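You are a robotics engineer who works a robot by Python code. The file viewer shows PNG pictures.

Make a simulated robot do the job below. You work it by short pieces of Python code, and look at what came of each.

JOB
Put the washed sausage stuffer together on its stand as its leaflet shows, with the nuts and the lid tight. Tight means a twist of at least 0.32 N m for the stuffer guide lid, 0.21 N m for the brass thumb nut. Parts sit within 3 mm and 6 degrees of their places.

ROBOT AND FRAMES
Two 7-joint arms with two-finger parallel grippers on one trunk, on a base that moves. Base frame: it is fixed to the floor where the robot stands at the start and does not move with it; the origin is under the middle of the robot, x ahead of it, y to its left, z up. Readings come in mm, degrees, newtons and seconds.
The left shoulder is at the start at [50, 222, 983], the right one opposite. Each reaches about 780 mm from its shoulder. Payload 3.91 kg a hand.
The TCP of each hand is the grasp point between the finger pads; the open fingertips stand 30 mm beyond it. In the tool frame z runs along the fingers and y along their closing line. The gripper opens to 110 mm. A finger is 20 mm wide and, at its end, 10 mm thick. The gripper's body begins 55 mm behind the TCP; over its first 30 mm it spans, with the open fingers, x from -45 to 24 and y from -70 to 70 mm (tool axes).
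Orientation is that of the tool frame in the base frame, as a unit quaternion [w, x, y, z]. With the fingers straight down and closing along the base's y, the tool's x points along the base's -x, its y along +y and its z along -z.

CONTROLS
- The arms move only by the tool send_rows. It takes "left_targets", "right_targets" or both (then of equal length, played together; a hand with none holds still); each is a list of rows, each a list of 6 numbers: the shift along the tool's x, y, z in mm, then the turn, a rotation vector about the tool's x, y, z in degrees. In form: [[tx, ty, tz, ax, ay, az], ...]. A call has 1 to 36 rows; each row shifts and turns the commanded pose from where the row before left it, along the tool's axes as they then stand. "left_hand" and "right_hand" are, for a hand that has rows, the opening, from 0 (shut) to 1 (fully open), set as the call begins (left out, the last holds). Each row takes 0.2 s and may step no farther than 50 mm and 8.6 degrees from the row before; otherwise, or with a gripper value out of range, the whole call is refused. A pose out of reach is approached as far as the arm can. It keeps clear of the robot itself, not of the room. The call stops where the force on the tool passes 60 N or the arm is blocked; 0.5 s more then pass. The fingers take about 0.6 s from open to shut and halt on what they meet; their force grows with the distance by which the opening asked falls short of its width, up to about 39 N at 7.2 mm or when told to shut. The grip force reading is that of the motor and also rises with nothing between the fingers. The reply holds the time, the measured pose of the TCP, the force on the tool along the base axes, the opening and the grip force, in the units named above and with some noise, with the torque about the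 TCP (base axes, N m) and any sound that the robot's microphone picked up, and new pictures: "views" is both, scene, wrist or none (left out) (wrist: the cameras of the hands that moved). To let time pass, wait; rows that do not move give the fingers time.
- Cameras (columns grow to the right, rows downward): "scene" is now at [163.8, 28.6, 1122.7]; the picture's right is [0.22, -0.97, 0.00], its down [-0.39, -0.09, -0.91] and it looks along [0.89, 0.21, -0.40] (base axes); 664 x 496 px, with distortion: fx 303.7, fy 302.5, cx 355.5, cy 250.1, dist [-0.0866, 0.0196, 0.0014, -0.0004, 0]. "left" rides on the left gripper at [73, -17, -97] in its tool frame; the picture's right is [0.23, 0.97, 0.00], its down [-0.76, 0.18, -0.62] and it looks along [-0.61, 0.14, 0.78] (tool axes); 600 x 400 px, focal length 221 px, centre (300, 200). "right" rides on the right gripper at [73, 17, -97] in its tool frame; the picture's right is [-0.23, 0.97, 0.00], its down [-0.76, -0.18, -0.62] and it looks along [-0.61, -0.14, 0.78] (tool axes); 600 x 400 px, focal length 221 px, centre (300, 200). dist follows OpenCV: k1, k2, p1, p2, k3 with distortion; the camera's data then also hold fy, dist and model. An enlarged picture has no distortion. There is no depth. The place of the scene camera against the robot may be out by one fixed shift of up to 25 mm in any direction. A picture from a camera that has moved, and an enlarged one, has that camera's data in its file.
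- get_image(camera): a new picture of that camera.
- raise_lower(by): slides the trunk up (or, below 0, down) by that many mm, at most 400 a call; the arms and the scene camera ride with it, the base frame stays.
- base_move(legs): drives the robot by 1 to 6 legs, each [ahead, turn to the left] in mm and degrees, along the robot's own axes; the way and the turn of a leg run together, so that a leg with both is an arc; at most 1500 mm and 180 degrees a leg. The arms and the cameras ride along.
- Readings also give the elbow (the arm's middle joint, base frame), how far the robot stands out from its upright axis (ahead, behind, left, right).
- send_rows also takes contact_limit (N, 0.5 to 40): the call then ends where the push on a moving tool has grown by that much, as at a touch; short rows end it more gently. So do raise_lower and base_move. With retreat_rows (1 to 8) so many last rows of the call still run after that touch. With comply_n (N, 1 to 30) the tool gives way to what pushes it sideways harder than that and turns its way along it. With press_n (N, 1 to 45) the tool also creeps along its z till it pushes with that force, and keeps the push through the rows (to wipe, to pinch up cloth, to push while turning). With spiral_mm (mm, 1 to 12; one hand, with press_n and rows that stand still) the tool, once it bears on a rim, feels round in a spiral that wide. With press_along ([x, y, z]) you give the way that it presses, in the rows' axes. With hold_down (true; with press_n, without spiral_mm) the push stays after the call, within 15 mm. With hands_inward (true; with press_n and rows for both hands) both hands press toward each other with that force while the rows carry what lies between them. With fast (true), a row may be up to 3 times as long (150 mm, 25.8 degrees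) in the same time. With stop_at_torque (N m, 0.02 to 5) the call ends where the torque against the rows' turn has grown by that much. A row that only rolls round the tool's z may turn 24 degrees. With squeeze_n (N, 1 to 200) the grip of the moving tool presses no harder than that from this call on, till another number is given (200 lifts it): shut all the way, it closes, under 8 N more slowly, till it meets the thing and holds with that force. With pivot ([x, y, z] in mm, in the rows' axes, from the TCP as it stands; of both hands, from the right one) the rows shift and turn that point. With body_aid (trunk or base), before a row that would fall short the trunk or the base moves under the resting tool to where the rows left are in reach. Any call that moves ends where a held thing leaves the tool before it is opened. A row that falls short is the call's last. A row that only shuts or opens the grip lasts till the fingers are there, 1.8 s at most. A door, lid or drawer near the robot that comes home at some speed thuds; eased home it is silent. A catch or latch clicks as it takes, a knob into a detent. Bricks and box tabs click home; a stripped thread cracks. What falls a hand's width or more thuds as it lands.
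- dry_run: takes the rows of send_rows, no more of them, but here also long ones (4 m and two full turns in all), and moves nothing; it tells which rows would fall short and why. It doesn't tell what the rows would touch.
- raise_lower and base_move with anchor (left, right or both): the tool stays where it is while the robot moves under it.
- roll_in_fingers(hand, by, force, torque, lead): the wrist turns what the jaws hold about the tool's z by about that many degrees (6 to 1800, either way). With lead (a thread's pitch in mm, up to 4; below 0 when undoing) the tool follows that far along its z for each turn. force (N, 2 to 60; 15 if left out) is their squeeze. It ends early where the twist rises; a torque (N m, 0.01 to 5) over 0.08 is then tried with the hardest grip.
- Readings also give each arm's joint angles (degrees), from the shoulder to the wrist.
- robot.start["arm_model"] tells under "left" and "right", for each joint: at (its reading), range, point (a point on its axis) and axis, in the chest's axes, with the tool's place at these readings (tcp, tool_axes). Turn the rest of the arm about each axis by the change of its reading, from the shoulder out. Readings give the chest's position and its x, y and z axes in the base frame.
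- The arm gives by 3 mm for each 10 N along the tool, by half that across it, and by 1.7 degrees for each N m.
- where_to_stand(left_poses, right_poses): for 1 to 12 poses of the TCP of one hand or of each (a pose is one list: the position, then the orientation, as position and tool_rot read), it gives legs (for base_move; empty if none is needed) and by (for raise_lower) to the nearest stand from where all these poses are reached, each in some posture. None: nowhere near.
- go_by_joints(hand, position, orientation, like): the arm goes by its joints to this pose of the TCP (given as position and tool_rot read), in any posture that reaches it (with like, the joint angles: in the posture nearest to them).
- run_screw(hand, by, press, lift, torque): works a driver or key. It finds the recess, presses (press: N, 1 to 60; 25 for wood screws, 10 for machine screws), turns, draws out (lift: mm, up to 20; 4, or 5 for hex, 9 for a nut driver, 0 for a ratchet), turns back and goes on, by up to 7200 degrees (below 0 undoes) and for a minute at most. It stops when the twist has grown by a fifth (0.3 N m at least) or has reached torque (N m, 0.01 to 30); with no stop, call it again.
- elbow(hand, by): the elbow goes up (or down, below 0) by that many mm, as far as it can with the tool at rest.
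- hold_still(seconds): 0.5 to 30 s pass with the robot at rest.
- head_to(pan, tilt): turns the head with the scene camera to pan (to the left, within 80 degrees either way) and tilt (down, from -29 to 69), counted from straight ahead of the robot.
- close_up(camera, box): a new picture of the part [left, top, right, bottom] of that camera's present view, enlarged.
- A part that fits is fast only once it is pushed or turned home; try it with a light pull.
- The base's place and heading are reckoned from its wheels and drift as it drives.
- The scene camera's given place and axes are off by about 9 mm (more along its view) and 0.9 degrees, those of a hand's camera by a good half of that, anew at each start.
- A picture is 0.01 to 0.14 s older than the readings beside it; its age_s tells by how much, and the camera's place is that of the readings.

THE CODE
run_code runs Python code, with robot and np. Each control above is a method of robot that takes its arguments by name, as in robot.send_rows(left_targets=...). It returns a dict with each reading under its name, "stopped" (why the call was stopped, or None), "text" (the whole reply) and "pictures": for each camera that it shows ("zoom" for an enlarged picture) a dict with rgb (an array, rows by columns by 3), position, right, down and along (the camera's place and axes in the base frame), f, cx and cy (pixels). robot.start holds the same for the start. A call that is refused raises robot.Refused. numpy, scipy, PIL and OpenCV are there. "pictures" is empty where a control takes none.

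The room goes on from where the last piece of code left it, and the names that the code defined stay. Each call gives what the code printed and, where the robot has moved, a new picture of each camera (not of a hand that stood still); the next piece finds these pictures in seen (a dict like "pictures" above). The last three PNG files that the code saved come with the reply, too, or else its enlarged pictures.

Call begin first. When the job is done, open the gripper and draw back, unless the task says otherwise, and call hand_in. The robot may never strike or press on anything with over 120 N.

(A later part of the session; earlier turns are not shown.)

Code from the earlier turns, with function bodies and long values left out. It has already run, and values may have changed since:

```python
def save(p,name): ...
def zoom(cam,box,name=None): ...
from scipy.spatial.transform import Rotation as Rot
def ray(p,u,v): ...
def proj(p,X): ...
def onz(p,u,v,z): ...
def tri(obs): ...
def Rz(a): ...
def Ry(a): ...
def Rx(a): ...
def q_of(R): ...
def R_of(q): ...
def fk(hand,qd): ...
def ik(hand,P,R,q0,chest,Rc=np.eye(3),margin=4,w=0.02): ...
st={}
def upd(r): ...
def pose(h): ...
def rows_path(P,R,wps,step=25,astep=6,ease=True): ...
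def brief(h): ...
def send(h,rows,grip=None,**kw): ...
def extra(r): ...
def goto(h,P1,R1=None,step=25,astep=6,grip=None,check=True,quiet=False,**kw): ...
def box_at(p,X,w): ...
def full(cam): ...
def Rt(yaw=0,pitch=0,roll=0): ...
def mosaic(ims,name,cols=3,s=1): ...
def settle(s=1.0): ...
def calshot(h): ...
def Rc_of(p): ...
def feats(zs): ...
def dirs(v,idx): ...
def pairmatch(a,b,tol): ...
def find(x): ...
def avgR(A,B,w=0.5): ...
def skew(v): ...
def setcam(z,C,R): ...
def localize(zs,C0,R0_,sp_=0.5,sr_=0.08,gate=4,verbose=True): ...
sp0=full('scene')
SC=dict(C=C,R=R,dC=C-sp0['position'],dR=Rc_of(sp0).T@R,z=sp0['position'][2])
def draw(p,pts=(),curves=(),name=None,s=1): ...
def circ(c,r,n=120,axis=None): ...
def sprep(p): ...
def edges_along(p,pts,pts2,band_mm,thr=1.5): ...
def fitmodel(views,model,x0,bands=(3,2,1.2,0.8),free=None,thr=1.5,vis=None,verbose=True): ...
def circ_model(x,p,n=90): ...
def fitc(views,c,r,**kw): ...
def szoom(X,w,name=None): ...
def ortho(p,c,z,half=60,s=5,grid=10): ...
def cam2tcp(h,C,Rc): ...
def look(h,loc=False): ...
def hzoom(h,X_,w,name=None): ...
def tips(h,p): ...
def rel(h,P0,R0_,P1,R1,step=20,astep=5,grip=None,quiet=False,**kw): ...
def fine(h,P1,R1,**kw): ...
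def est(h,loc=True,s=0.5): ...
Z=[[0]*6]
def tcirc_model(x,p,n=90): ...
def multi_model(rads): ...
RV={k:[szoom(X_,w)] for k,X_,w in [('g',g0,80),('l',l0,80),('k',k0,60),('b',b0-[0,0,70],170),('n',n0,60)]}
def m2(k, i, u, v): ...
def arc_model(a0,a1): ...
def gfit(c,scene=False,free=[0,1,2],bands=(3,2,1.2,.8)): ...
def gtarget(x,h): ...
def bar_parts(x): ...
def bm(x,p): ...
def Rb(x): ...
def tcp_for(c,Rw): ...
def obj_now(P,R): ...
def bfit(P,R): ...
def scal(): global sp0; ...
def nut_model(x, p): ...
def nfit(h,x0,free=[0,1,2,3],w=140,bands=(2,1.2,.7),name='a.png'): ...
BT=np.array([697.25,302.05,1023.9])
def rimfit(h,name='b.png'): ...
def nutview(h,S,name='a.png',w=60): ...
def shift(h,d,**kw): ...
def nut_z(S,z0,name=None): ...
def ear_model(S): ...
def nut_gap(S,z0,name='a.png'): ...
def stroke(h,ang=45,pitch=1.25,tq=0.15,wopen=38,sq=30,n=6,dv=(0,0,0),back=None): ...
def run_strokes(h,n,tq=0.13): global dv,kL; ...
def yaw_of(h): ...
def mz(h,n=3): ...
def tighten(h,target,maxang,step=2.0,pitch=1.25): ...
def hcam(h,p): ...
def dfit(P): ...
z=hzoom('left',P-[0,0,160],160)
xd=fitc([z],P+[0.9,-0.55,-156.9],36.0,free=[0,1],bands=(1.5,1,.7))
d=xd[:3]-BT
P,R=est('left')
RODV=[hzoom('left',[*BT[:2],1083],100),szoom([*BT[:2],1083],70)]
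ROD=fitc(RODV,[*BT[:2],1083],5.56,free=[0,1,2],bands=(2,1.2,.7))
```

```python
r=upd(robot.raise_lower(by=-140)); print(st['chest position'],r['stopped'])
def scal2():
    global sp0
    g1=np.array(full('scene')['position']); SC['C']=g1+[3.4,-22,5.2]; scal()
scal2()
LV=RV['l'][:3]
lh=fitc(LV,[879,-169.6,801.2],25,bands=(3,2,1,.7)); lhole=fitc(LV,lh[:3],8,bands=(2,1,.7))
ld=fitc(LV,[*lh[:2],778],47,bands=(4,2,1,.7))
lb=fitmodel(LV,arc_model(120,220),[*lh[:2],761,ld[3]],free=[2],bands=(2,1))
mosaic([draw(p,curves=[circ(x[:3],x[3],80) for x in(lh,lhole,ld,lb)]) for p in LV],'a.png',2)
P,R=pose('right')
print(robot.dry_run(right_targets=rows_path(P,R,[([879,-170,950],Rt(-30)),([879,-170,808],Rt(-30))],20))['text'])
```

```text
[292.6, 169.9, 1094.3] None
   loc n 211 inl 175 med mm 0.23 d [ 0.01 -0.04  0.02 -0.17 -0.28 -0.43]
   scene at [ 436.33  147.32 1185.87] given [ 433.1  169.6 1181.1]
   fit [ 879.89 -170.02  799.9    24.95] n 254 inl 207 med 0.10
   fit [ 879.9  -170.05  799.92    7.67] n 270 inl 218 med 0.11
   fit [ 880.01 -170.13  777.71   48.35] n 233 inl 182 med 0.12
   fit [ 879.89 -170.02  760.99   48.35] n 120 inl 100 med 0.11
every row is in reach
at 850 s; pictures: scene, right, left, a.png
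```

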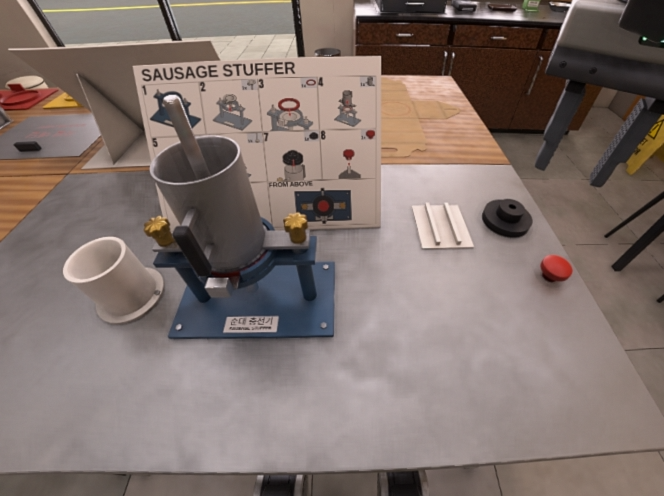

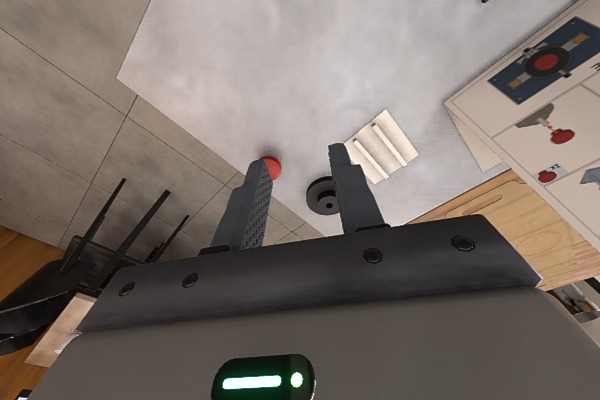

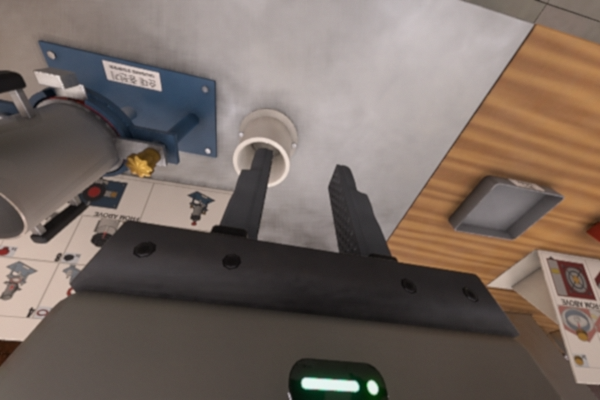

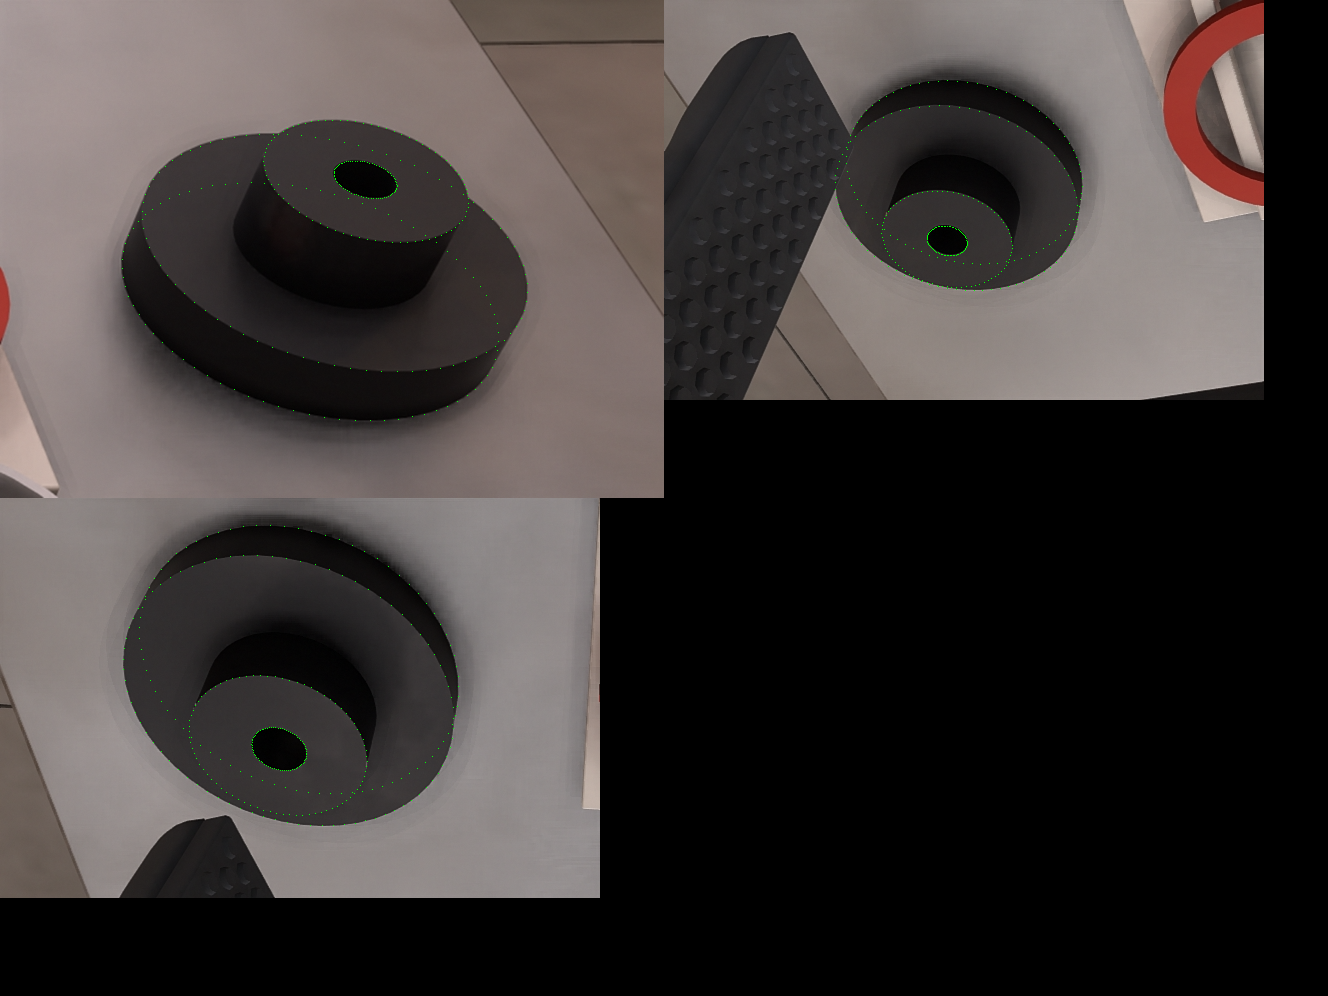

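```python
LID=np.array([879.9,-170.05,799.9])
def lid_model(x,p):
    Rr=Rx(x[3])@Ry(x[4]); c=np.array(x[:3]); v=p['position']-c
    if 'a0' not in p: p['a0']=np.arctan2(v[1],v[0])
    A=[];B=[]
    for r_,dz,a0,a1,n in((24.95,0,0,360,70),(7.67,0,0,360,40),(48.35,-22.2,-110,110,70),(48.35,-38.9,-40,40,25)):
        a=p['a0']+np.radians(np.linspace(a0,a1,n,endpoint=False)); f=lambda a:c+np.stack([r_*np.cos(a),r_*np.sin(a),dz+0*a],1)@Rr.T
        A.append(f(a));B.append(f(a+.01))
    return np.vstack(A),np.vstack(B)
def lfit(c,free=[0,1,2],w=300,bands=(2.5,1.2,.7),name='a.png'):
    z=hzoom('right',np.array(c)-[0,0,15],w); x=fitmodel([z],lid_model,[*c,0,0],free=free,bands=bands,thr=1.0)
    draw(z,curves=[lid_model(x,z)[0]],name=name,s=1.3); return x,z
Rg=Rt(-10)
goto('right',[860,-160,950],Rg,grip=72/110)
goto('right',[879,-169.5,860],Rg,step=12); P,R=est('right',False); x,z=lfit(LID)
fine('right',x[:3]+[0,0,10],Rg,step=5,contact_limit=4); P,R=est('right',False); x,z=lfit(LID); print(R.T@(x[:3]-P),st['right_joint angles'])
```

```text
>> right joints allow a turn about the tool's z of: [320.0, -20.0]
right P [ 858.7 -161.2  948.6] yaw,pitch,roll [-9.76  0.1  -0.12] F [ 0.1 -0.4 -0.5] M [ 0.   -0.01 -0.03] w 72.0 gf 0.1 stop: None
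   >> right joints allow a turn about the tool's z of: [330.0, -10.0]
right P [ 879.3 -167.5  858.5] yaw,pitch,roll [-10.33   0.1   -0.12] F [ 0.2  0.7 -0.2] M [-0.01  0.    0.02] w 72.0 gf 0.1 stop: None
   est right [ 879.72 -168.63  859.15] [-10.24   0.13  -0.11] F [-0.8 -1.1  0.4]
   fit [ 880.89 -169.3   799.79    0.      0.  ] n 193 inl 185 med 0.06
right P [ 881.  -168.2  809.7] yaw,pitch,roll [-10.33   0.22  -0.13] F [-0.4  0.5 -1. ] M [ 0.03  0.   -0.02] w 72.0 gf 0.0 stop: None
   est right [ 881.21 -168.19  809.75] [-10.31   0.12  -0.05] F [ 0.7  0.5 -0.3]
   fit [ 880.35 -169.06  799.22    0.      0.  ] n 186 inl 173 med 0.04
[ 0.67 -1.01 10.53] [80.7, 33.5, -91.8, 43.6, -90.4, 79.8, -159.2]
at 859 s; pictures: scene, right, a.png
```

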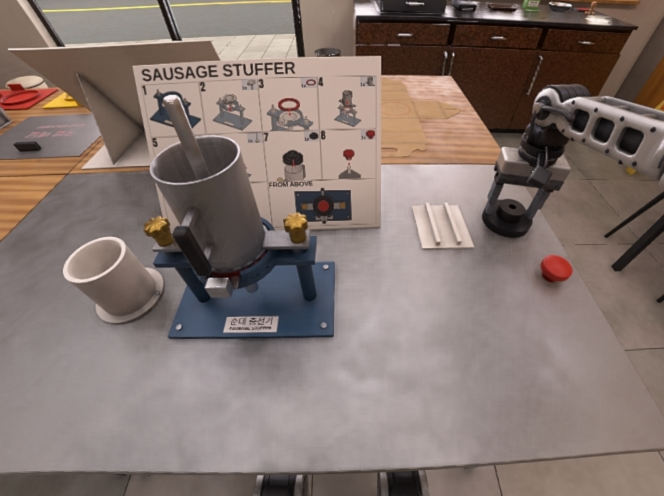

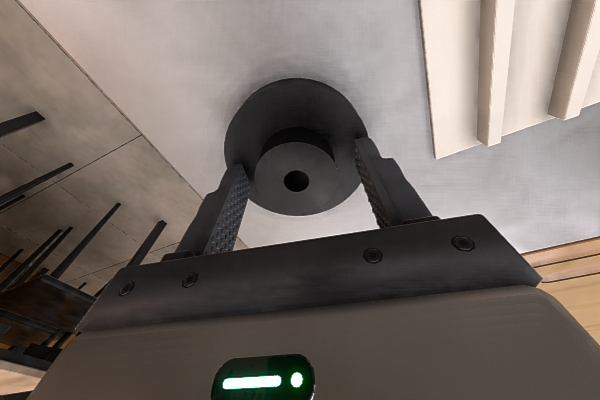

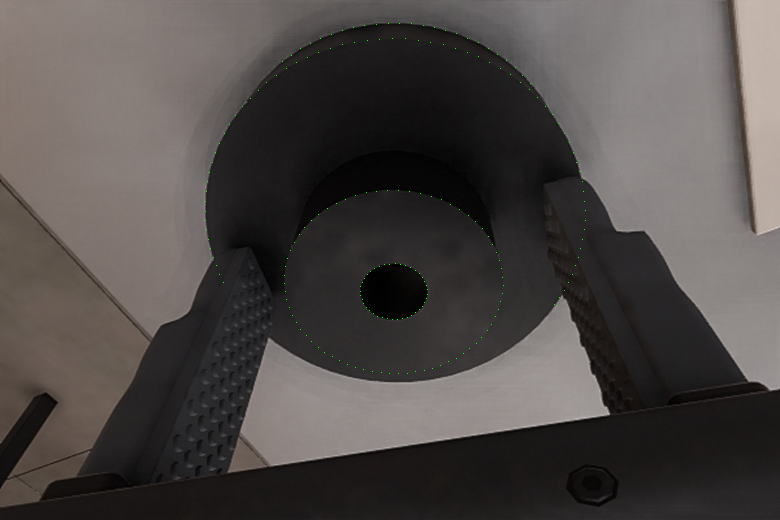

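```python
for i in range(3):
    d=R.T@(x[:3]-P)-[0,0.2,0]
    if np.linalg.norm(d[:2])<0.3: break
    send('right',[[d[0],d[1],0,0,0,0]]+Z); P,R=est('right',False); x,z=lfit(LID); print(R.T@(x[:3]-P))
send('right',Z*4,grip=0,squeeze_n=8); brief('right')
send('right',Z*3,grip=0,squeeze_n=200); brief('right')
rel('right',P,R,P+[-3,0,30],R,step=6); P,R=est('right',False,1)
x,z=lfit(P+R@[0,0,10.5],free=[0,1,2,3,4]); loff=R.T@(x[:3]-P); print(loff)
```

```text
est right [ 880.47 -170.09  809.92] [-10.31   0.18  -0.04] F [ 0.  -0.5  0.5]
   fit [ 880.65 -169.83  799.45    0.      0.  ] n 186 inl 181 med 0.04
[-0.16  0.29 10.46]
right P [ 879.5 -170.   809.5] yaw,pitch,roll [-10.33  -0.34   0.03] F [-0.2 -0.5  0.6] M [0.01 0.01 0.  ] w 47.3 gf 9.1 stop: None
right P [ 879.5 -170.   809.5] yaw,pitch,roll [-10.33  -0.34   0.03] F [ 0.1  0.2 -0.3] M [-0.01 -0.02  0.  ] w 46.7 gf 37.5 stop: None
right P [ 876.9 -170.   839.9] yaw,pitch,roll [-10.33  -0.34   0.03] F [ 0.7  0.  -1.1] M [-0.03  0.    0.02] w 46.7 gf 38.1 stop: None
   est right [ 877.6  -170.17  840.3 ] [-10.32  -0.23   0.06] F [ 0.8 -0.1  0. ]
   fit [ 877.87 -169.83  829.92    0.03   -0.02] n 189 inl 176 med 0.04
[-0.16  0.38 10.39]
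at 867 s; pictures: scene, right, a.png
```

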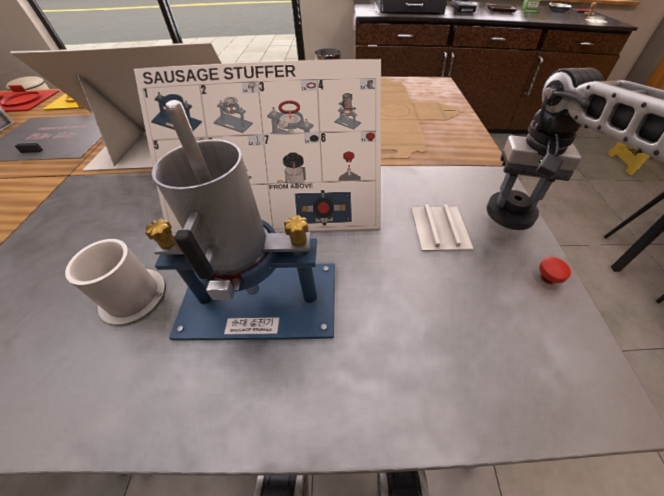

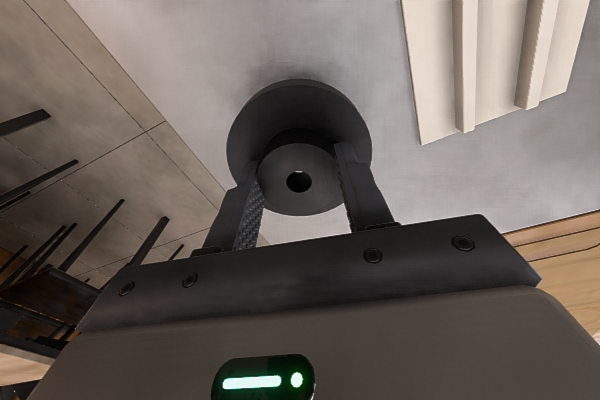

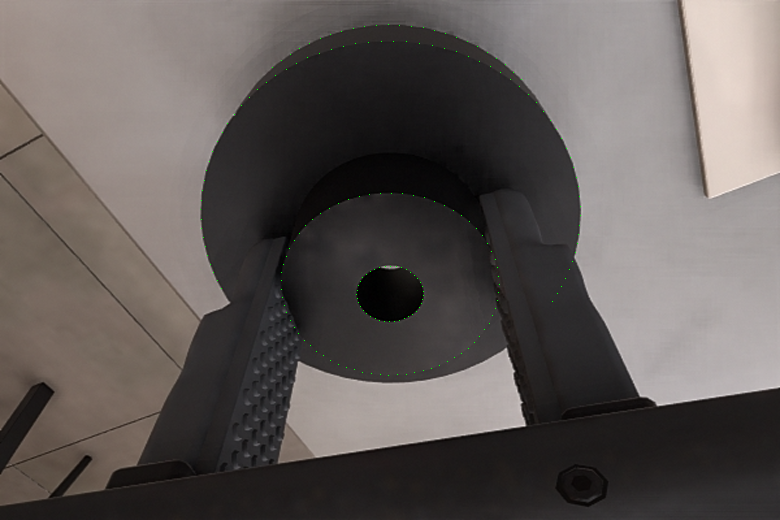

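```python
RlT=R.T@(Rx(x[3])@Ry(x[4])); print('lid axis in tool',RlT[:,2]*100)
goto('right',[780,-120,1000],Rt(-10),step=20)
r=upd(robot.raise_lower(by=130)); print(st['chest position'],r['stopped'])
goto('right',[700,100,1160],Rt(0),step=20)
def Rlevel(yaw):
    R_=Rt(yaw); a=R_@RlT[:,2]; return Rot.align_vectors([[0,0,1]],[a])[0].as_matrix()@R_
Rl=Rt(20)
goto('right',[697,302,1158],Rl,step=15); P,R=est('right'); print(st['right_joint angles']); scal2()
AX=np.array([697.1,302.0])
fine('right',np.r_[AX,1128]-Rl@loff,Rl,step=5,contact_limit=3); P,R=est('right')
def lcheck(P,R):
    x,z=lfit(P+R@loff,free=[0,1,2]); z2=szoom(x[:3]-[0,0,40],150)
    x2=fitmodel([z2],lid_model,x,free=[0,1],bands=(1.5,1,.7),thr=1.0)
    print('lid-axis',x[:2]-AX,x2[:2]-AX,'hub top',x[2])
    mosaic([draw(p,curves=[lid_model(x,p)[0],circ(BT,43.55)]) for p in(z,z2)],'a.png',2); return x,x2
x,x2=lcheck(P,R)
```

```text
lid axis in tool [  -0.39    0.05 -100.  ]
   >> right joints allow a turn about the tool's z of: [300.0, -30.0]
right P [ 778.8 -119.1 1000.2] yaw,pitch,roll [-9.76  0.03  0.34] F [-0.5  0.5 -0.9] M [-0.02 -0.05 -0.02] w 46.7 gf 37.7 stop: None
[291.7, 169.4, 1228.1] None
   >> right joints allow a turn about the tool's z of: [310.0, -70.0]
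right P [ 700.7  101.4 1160.6] yaw,pitch,roll [-0.23  0.11 -0.  ] F [-1.2  0.3 -0.6] M [ 0.05 -0.03  0.04] w 46.7 gf 37.8 stop: None
   >> right joints allow a turn about the tool's z of: [310.0, -50.0]
right P [ 696.9  304.  1156. ] yaw,pitch,roll [20.15 -0.19 -0.27] F [ 0.  -0.9 -0.3] M [-0.03 -0.03  0.  ] w 46.7 gf 37.9 stop: None
   loc n 33 inl 31 med mm 0.29 d [-0.   -0.05  0.03 -0.12 -0.19 -0.1 ]
   est right [ 697.43  302.57 1155.75] [20.08 -0.23 -0.21] F [ 0.1 -0.2  0.2]
[103.5, -11.8, -83.8, 65.3, -79.6, 98.5, -121.3]
   loc n 217 inl 200 med mm 0.18 d [-0.02  0.03 -0.02 -0.25  0.04 -0.01]
   scene at [ 436.45  147.64 1322.29] given [ 433.3  169.6 1317.1]
right P [ 695.6  300.7 1139.1] yaw,pitch,roll [20.04  0.27 -0.19] F [ 0.1  0.6 -1.4] M [ 0.    0.02 -0.03] w 46.7 gf 38.1 stop: None
   loc n 34 inl 30 med mm 0.25 d [-0.02  0.03  0.03  0.31  0.23 -0.51]
   est right [ 697.04  301.56 1138.69] [20.04  0.23 -0.05] F [ 0.7 -0.7 -1.7]
   fit [ 696.89  301.88 1128.51    0.      0.  ] n 176 inl 164 med 0.08
   fit [ 696.52  301.62 1128.51    0.      0.  ] n 191 inl 179 med 0.07
lid-axis [-0.21 -0.12] [-0.58 -0.38] hub top 1128.5082216976614
at 881 s; pictures: scene, right, left, a.png
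```

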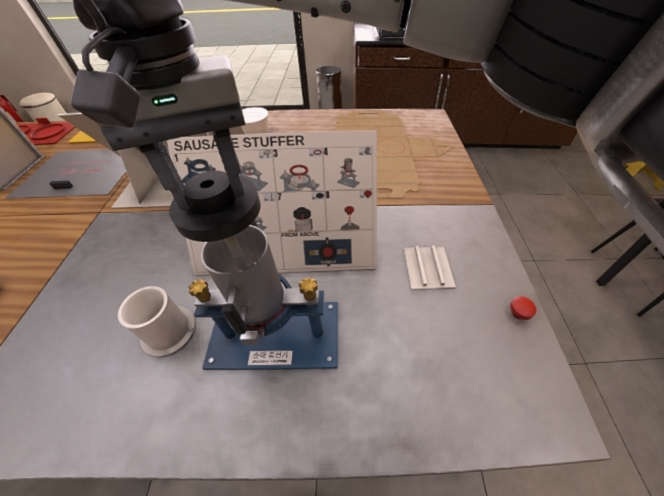

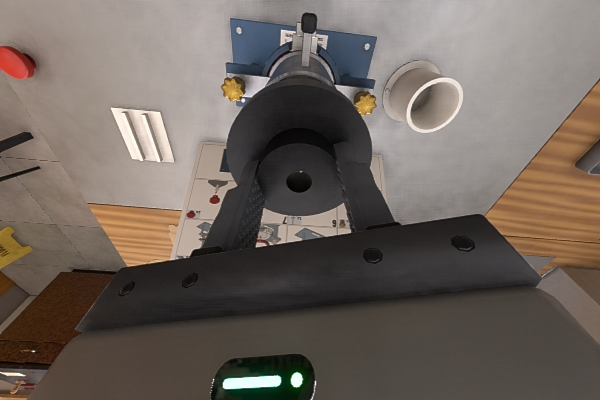

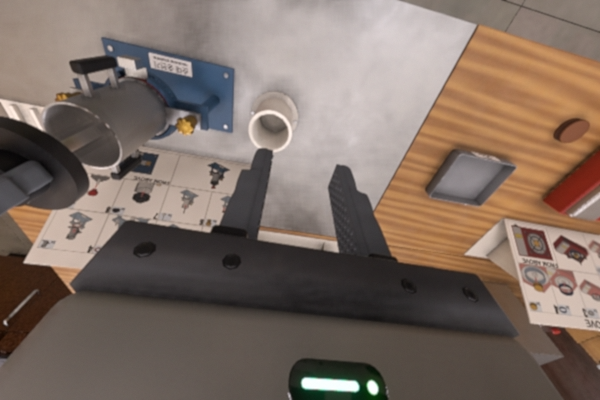

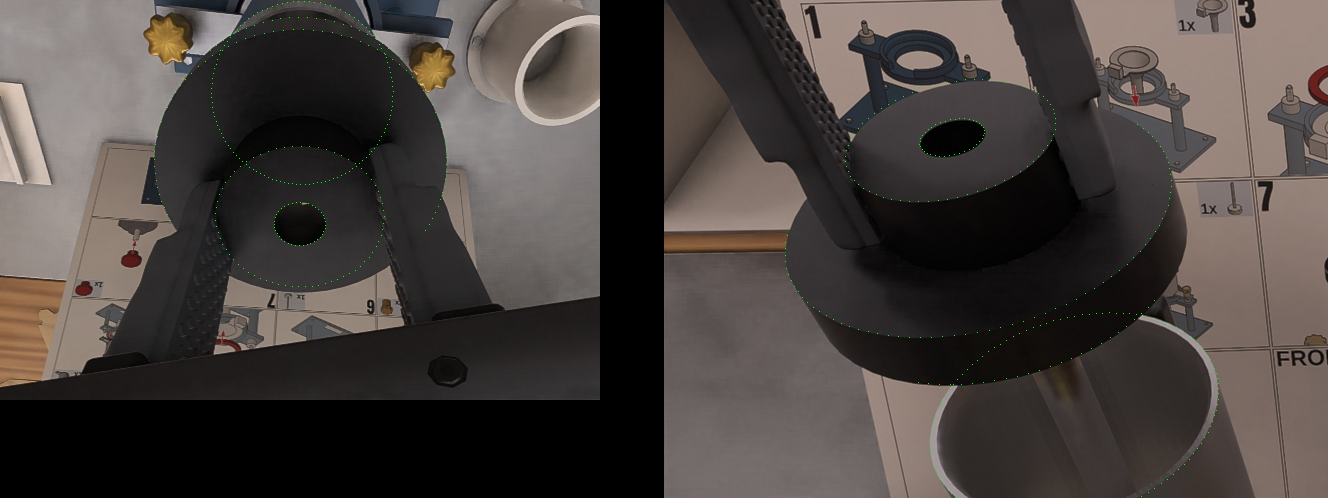

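```python
r=rel('right',P,R,P+[0.2,0.15,-15],R,step=3,contact_limit=3); P,R=est('right'); x,x2=lcheck(P,R)
d=(x[:2]+x2[:2])/2-[696.85,301.85]
if np.linalg.norm(d)>0.5: rel('right',P,R,P-[*d,0],R,step=2)
r=rel('right',P,R,P+[0,0,-15],R,step=1.2,contact_limit=3)
if not r['stopped']:
    r=rel('right',P,R,P+[0,0,1068-(x[2]-15)],R,step=3,contact_limit=4)
P,R=est('right'); x,x2=lcheck(P,R); brief('right')
```

```text
right P [ 696.6  301.1 1123.6] yaw,pitch,roll [20.04  0.27 -0.19] F [ 0.2 -0.6 -0.6] M [ 0.03  0.04 -0.02] w 46.7 gf 37.5 stop: None
   loc n 37 inl 30 med mm 0.26 d [ 0.06  0.02  0.07 -0.38  0.26 -0.3 ]
   est right [ 697.21  301.47 1123.42] [20.08  0.3  -0.07] F [-0.7 -1.  -1.3]
   fit [ 697.02  301.77 1113.32    0.      0.  ] n 181 inl 168 med 0.08
   fit [ 696.39  301.67 1113.32    0.      0.  ] n 194 inl 178 med 0.07
lid-axis [-0.08 -0.23] [-0.71 -0.33] hub top 1113.3228992971856
right P [ 696.2  301.9 1108.8] yaw,pitch,roll [20.04  0.27 -0.19] F [-0.1 -0.3 -0.5] M [ 0.   -0.01 -0.01] w 46.7 gf 37.5 stop: None
right P [ 697.7  302.3 1079.4] yaw,pitch,roll [20.04  0.27 -0.19] F [ 0.9  0.9 -1.6] M [ 0.    0.01 -0.01] w 46.7 gf 37.9 stop: None
   loc n 27 inl 26 med mm 0.19 d [ 0.06  0.    0.06 -0.42  0.05 -0.1 ]
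   est right [ 697.6   301.5  1078.35] [20.06  0.28 -0.07] F [-0.1  0.2 -0.7]
   fit [ 697.39  301.81 1068.35    0.      0.  ] n 168 inl 146 med 0.11
   fit [ 696.87  301.75 1068.35    0.      0.  ] n 178 inl 164 med 0.09
lid-axis [ 0.29 -0.19] [-0.23 -0.25] hub top 1068.352330747927
right P [ 697.7  302.3 1079.4] yaw,pitch,roll [20.04  0.27 -0.19] F [-0.1  0.2 -0.7] M [ 0.03 -0.02 -0.01] w 46.7 gf 37.2 stop: None
at 890 s; pictures: scene, right, a.png
```

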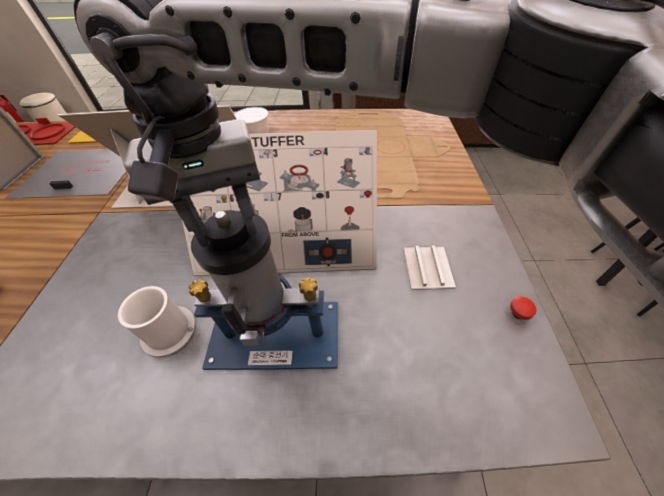

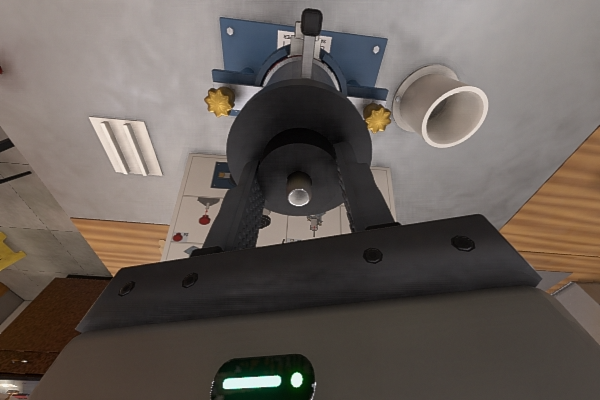

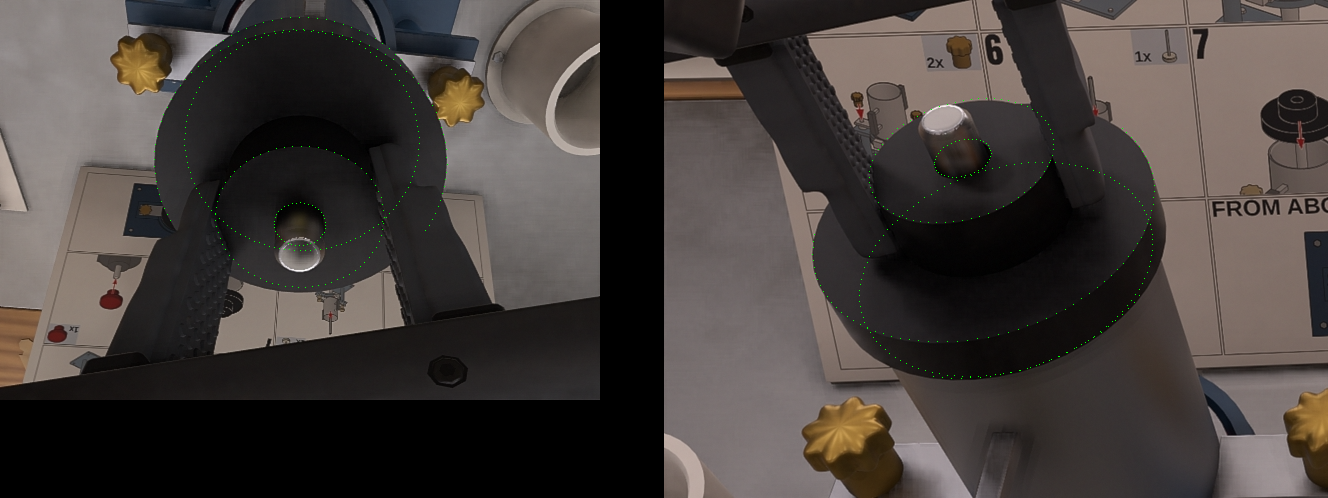

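```python
rel('right',P,R,P+[0.15,0.3,-2],R,step=1,contact_limit=3)
r=rel('right',P,R,P+[0,0,-18],R,step=0.8,contact_limit=4); P,R=est('right'); x,x2=lcheck(P,R); brief('right')
```

```text
right P [ 695.3  302.9 1076.6] yaw,pitch,roll [20.04  0.27 -0.19] F [ 0.1 -0.3 -1.8] M [ 0.03  0.   -0.02] w 46.7 gf 38.0 stop: None
   >> stopped in row 15 (right hand): the force on the tool changed by as much as was asked; the commanded pose now lies on the row's line, as far along as the tool got
right P [ 696.4  302.7 1069. ] yaw,pitch,roll [20.04  0.25 -0.07] F [-0.5 -0.7 -0.4] M [ 0.06 -0.02  0.03] w 46.7 gf 37.9 stop: stopped in row 15 (right hand): the force on the tool changed by as much as was asked; the commanded pose now lies on the row's line, as far along as the tool got
   loc n 28 inl 25 med mm 0.24 d [ 0.01  0.01  0.    0.12 -0.   -0.47]
   est right [ 697.34  301.74 1068.25] [20.08  0.22 -0.05] F [0.8 0.3 0.1]
   fit [ 697.26  302.08 1057.84    0.      0.  ] n 167 inl 148 med 0.07
   fit [ 696.87  301.95 1057.84    0.      0.  ] n 178 inl 167 med 0.06
lid-axis [0.16 0.08] [-0.23 -0.05] hub top 1057.8417059636201
right P [ 696.4  302.7 1069. ] yaw,pitch,roll [20.04  0.25 -0.07] F [0.8 0.3 0.1] M [ 0.04 -0.04  0.01] w 46.7 gf 37.8 stop: None
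at 896 s; pictures: scene, right, a.png
```

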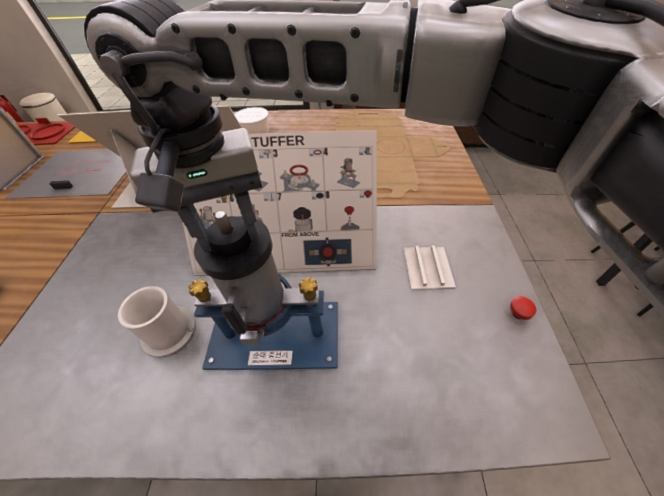

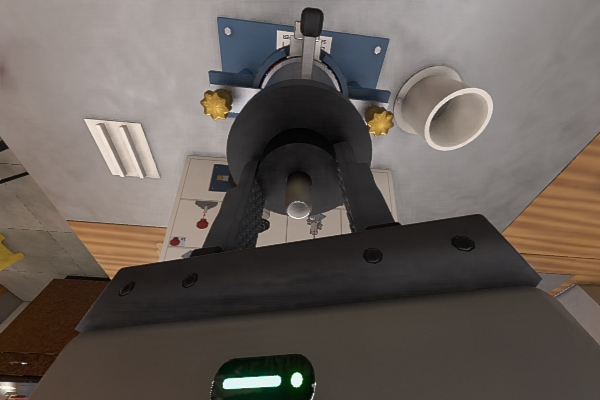

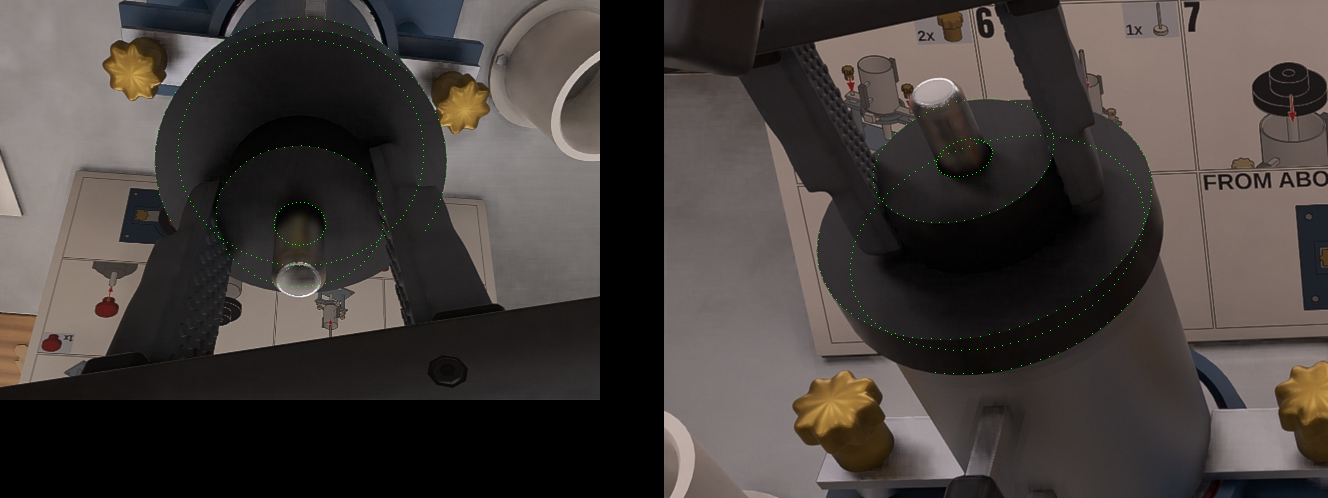

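```python
def rodstand():
    # height of rod top above hub top, from the hand camera only
    p=look('right'); P,R=p['tcp']; z=hzoom('right',P+R@[0,0,5],300)
    x=fitmodel([z],lid_model,[*(P+R@loff),0,0],free=[0,1,2],bands=(2.5,1.2,.7),thr=1.0,verbose=False)
    return x,P,R
def turn(h,ang,step=7.5,**kw):
    n=int(round(ang/step)); r=send(h,[[0,0,0,0,0,ang/n]]*n+Z*2,**kw); brief(h)
    for l in r['text'].split('\n'):
        if not l.startswith(('time_s','left_','right_','trunk','robot x','stands','chest','head')): print('   >>',l)
    return r
r=send('right',Z*4,press_n=4); brief('right')
for i in range(3):
    r=turn('right',90,press_n=4,stop_at_torque=0.2)
    x,P,R=rodstand(); print('   hub',x[:3],'in hand',R.T@(x[:3]-P))
    if r['stopped']: break
```

```text
right P [ 696.4  302.7 1069. ] yaw,pitch,roll [20.04  0.13 -0.09] F [-0.5 -1.5  5.1] M [ 0.03 -0.02  0.03] w 46.7 gf 37.6 stop: None
right P [ 697.1  303.2 1068.3] yaw,pitch,roll [-69.64   0.09  -0.07] F [1.5 2.8 3. ] M [ 0.21 -0.02  0.04] w 46.7 gf 38.0 stop: None
   >> right joints allow a turn about the tool's z of: [200.0, -140.0]
   hub [ 697.44  302.93 1057.91] in hand [-0.08  0.38 10.44]
right P [ 699.   302.1 1066.7] yaw,pitch,roll [-159.96    0.11    0.02] F [4.3 3.6 2.4] M [-0.07 -0.21  0.07] w 46.7 gf 38.0 stop: None
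   >> right joints allow a turn about the tool's z of: [110.0, -230.0]
   hub [ 698.09  302.51 1056.42] in hand [-0.13  0.37 10.54]
right P [ 697.3  301.  1065.7] yaw,pitch,roll [109.95   0.16   0.03] F [ 0.7 -2.8  3.5] M [ 0.   -0.25  0.05] w 46.7 gf 38.0 stop: None
   >> right joints allow a turn about the tool's z of: [20.0, -320.0]
   hub [ 697.65  300.99 1055.51] in hand [-0.09  0.38 10.44]
at 906 s; pictures: scene, right, 1437_zoom.png, 1440_zoom.png, 1443_zoom.png
```

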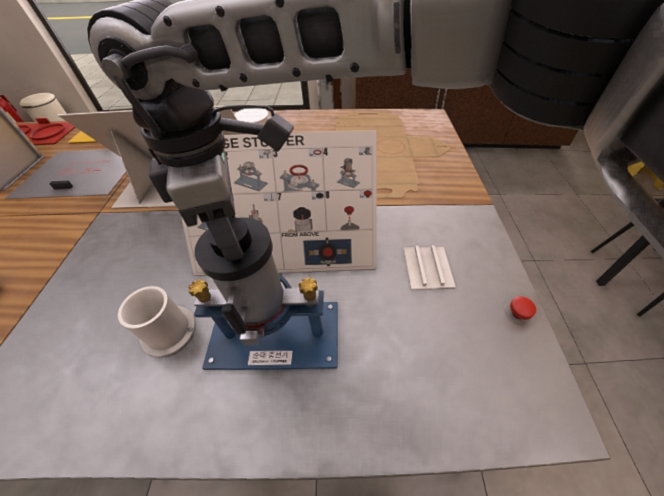

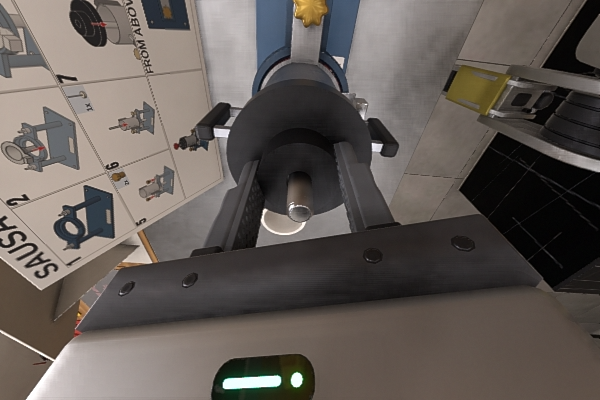

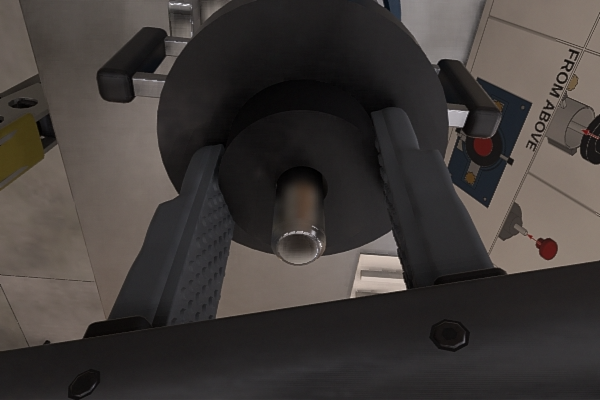

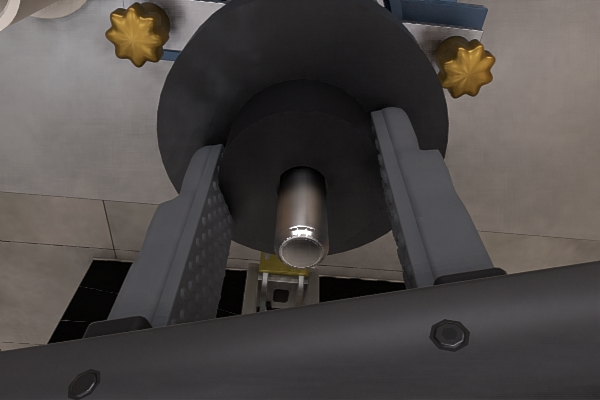

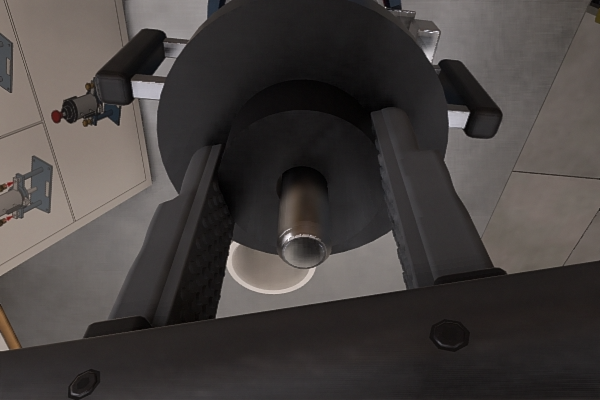

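```python
def regrip_lid(back):
    F=np.array(st['right_ft_force']); shift('right',[0,0,max(0,F[2])*0.3])
    send('right',Z*3,grip=64/110); shift('right',[0,0,1.5])
    n=int(np.ceil(back/18)); r=send('right',[[0,0,0,0,0,-back/n]]*n,contact_limit=6); brief('right')
    assert not r['stopped']
    settle(0.5)
    for i in range(3):
        x,P,R=rodstand(); d=R.T@(x[:3]-P)-[0,0.2,10.6]; print('   hub',x[:3],'off',d)
        if np.linalg.norm(d[:2])<0.35 and abs(d[2])<0.7: break
        send('right',[[d[0],d[1],d[2],0,0,0]]+Z); settle(0.5)
    send('right',Z*4,grip=0,squeeze_n=10); send('right',Z*3,grip=0,squeeze_n=200); brief('right')
regrip_lid(270)
for i in range(3):
    r=turn('right',90,press_n=3,stop_at_torque=0.2)
    x,P,R=rodstand(); print('   hub',x[:3],'in hand',R.T@(x[:3]-P))
    if r['stopped']: break
scal(); szoom([*AX,1030],150,'a.png')
```

```text
right P [ 695.9  301.5 1067.2] yaw,pitch,roll [20.28  0.11  0.02] F [0.2 0.6 0.6] M [-0.01 -0.01  0.01] w 63.6 gf 0.0 stop: None
   hub [ 696.93  302.08 1055.88] off [-0.27  0.64  1.07]
   hub [ 696.56  302.11 1055.32] off [ 0.26 -0.78 -0.3 ]
   hub [ 696.53  301.97 1056.73] off [-0.08  0.19 -0.48]
right P [ 695.4  302.2 1066.7] yaw,pitch,roll [20.15  0.11  0.02] F [ 0.  -0.2  0.3] M [0.   0.02 0.03] w 48.8 gf 38.3 stop: None
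right P [ 696.2  302.2 1065. ] yaw,pitch,roll [-69.8    0.09  -0.07] F [1.3 2.3 1.2] M [-0.04  0.04  0.06] w 48.8 gf 37.9 stop: None
   >> right joints allow a turn about the tool's z of: [200.0, -140.0]
   hub [ 696.53  302.53 1054.72] in hand [-0.05  0.35 10.21]
right P [ 697.   301.9 1064.5] yaw,pitch,roll [-160.08    0.11    0.02] F [4.3 3.2 2.3] M [-0.06 -0.18  0.07] w 48.8 gf 37.9 stop: None
   >> right joints allow a turn about the tool's z of: [110.0, -230.0]
   hub [ 698.09  302.1  1054.17] in hand [-0.07  0.31 10.25]
right P [ 697.4  300.6 1064.9] yaw,pitch,roll [109.95   0.16   0.03] F [ 1.  -2.6  2. ] M [-0.01 -0.17  0.04] w 48.8 gf 38.5 stop: None
   >> right joints allow a turn about the tool's z of: [20.0, -320.0]
   hub [ 697.96  300.8  1053.57] in hand [-0.07  0.39 10.22]
   loc n 210 inl 194 med mm 0.19 d [-0.07 -0.05  0.01  0.56 -0.9   0.59]
   scene at [ 437.02  146.74 1322.88] given [ 433.2  169.1 1317.1]
at 926 s; pictures: scene, a.png
```

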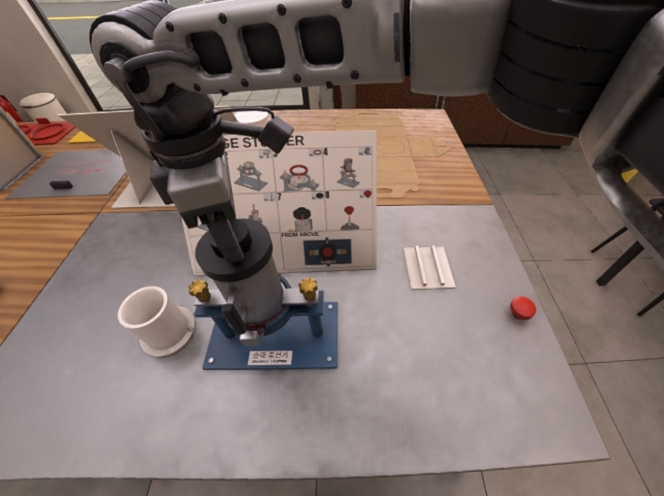

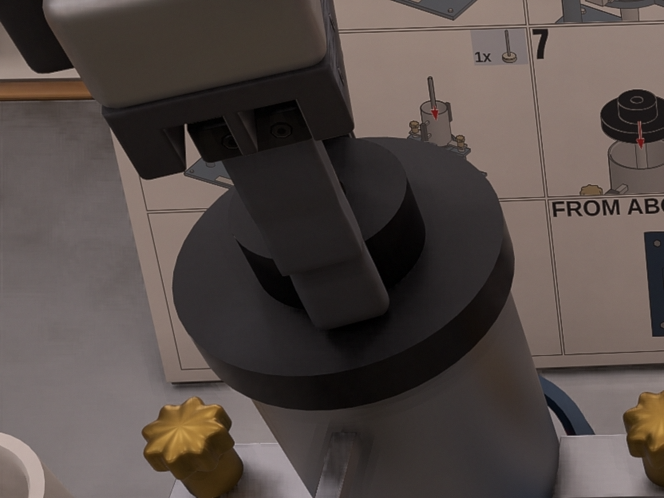

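```python
def regrip_lid(back):
    F=np.array(st['right_ft_force']); shift('right',[0,0,max(0,F[2])*0.3])
    send('right',Z*3,grip=64/110); shift('right',[0,0,1.0])
    n=int(np.ceil(back/18)); r=send('right',[[0,0,0,0,0,-back/n]]*n,contact_limit=6); brief('right')
    assert not r['stopped']
    settle(0.5)
    for i in range(3):
        x,P,R=rodstand(); d=R.T@(x[:3]-P)-[0.55,0.3,10.6]; print('   hub',x[:3],'off',d)
        if np.linalg.norm(d[:2])<0.35 and abs(d[2])<0.7: break
        send('right',[[0.8*d[0],0.8*d[1],0.8*d[2],0,0,0]]+Z); settle(0.5)
    send('right',Z*4,grip=0,squeeze_n=10); send('right',Z*3,grip=0,squeeze_n=200); brief('right')
regrip_lid(270)
for i in range(3):
    r=turn('right',90,step=6,press_n=3,stop_at_torque=0.2)
    x,P,R=rodstand(); print('   hub',x[:3],'in hand',R.T@(x[:3]-P))
    if r['stopped']: break
scal(); szoom([*AX,1030],150,'a.png')
```

```text
right P [ 696.8  301.8 1064. ] yaw,pitch,roll [20.15  0.    0.  ] F [ 0.  -0.7  0.1] M [-0.04  0.01  0.01] w 64.3 gf 0.1 stop: None
   hub [ 697.62  301.89 1054.22] off [-0.48  0.01 -0.07]
   hub [ 697.61  301.94 1054.22] off [-0.52 -0.1  -0.  ]
   hub [ 697.58  301.93 1054.24] off [-0.51 -0.06 -0.02]
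right P [ 697.1  301.8 1064.2] yaw,pitch,roll [19.92  0.09  0.13] F [1.2 0.9 0.1] M [ 0.01  0.   -0.02] w 46.9 gf 37.1 stop: None
right P [ 696.3  302.4 1063. ] yaw,pitch,roll [-69.73   0.16   0.03] F [-0.7 -0.5  2.6] M [-0.05 -0.27  0.03] w 46.9 gf 37.2 stop: None
   >> right joints allow a turn about the tool's z of: [200.0, -140.0]
   hub [ 696.57  303.18 1052.92] in hand [ 0.97  0.37 10.53]
right P [ 696.4  302.6 1062.6] yaw,pitch,roll [-142.08   -0.15    0.07] F [-0.6  0.2  0.3] M [ 0.01 -0.02 -0.29] w 46.9 gf 37.2 stop: stopped in row 14 (right hand): the torque grew by the amount asked; the commanded pose is now the measured one
   >> right joints allow a turn about the tool's z of: [130.0, -210.0]
   >> stopped in row 14 (right hand): the torque grew by the amount asked; the commanded pose is now the measured one
   hub [ 697.87  303.01 1051.66] in hand [ 0.93  0.36 10.62]
   loc n 200 inl 186 med mm 0.17 d [ 0.09  0.05 -0.01 -0.79  0.88 -0.76]
   scene at [ 436.22  147.61 1322.12] given [ 433.1  169.6 1317.1]
at 946 s; pictures: scene, right, a.png
```

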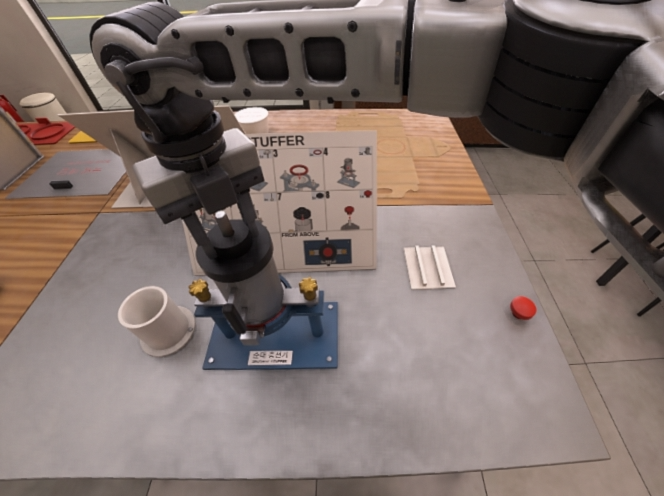

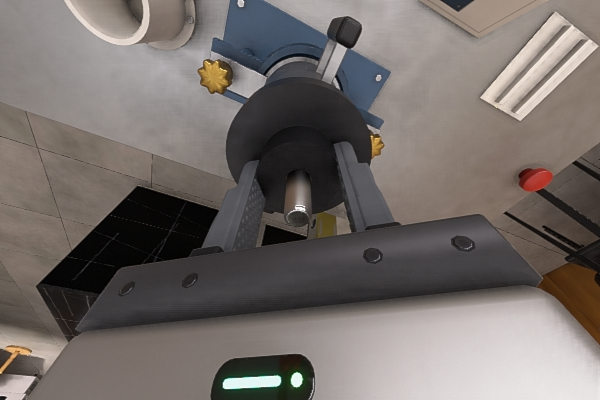

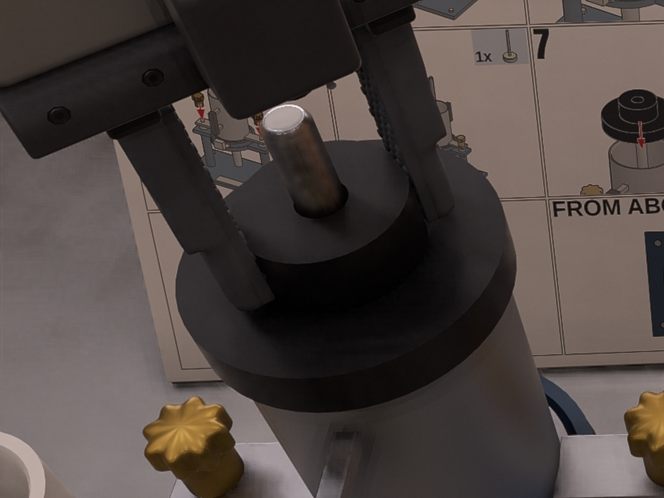

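```python
def tighten2(h,tstat,tdyn,maxang,step=2.0,pitch=3):
    tot=0; hist=[]
    while tot<maxang-1e-6:
        r=send(h,[[0,0,pitch*step/720,0,0,step/2]]*2+Z); tot+=step
        for l in r['text'].split('\n'):
            if not l.startswith(('time_s','left_','right_','trunk','robot x','stands','chest','head')) and 'joints allow' not in l: print('   >>',l)
        m0=st[h+'_moment'][2]; m=mz(h,2); hist.append((m0,m))
        print('tot %.1f yaw %.1f Mz %.2f %.3f'%(tot,yaw_of(h),m0,m),'F',np.array(st[h+'_ft_force']),'w',st[h+'_grip_width'])
        a=np.mean(hist[-2:],0)
        if a[1]>=tstat or a[0]>=tdyn or r['stopped']: return True
    return False
tighten2('right',0.40,0.56,40)
```

```text
tot 2.0 yaw -142.7 Mz 0.31 0.350 F [0.7 1.1 0.9] w 46.9
tot 4.0 yaw -144.8 Mz 0.37 0.355 F [0.  0.2 0. ] w 46.9
tot 6.0 yaw -146.8 Mz 0.42 0.400 F [0.8 0.2 0.1] w 46.9
tot 8.0 yaw -148.8 Mz 0.48 0.455 F [1.  0.  0.2] w 46.9
at 953 s; pictures: scene, right
```

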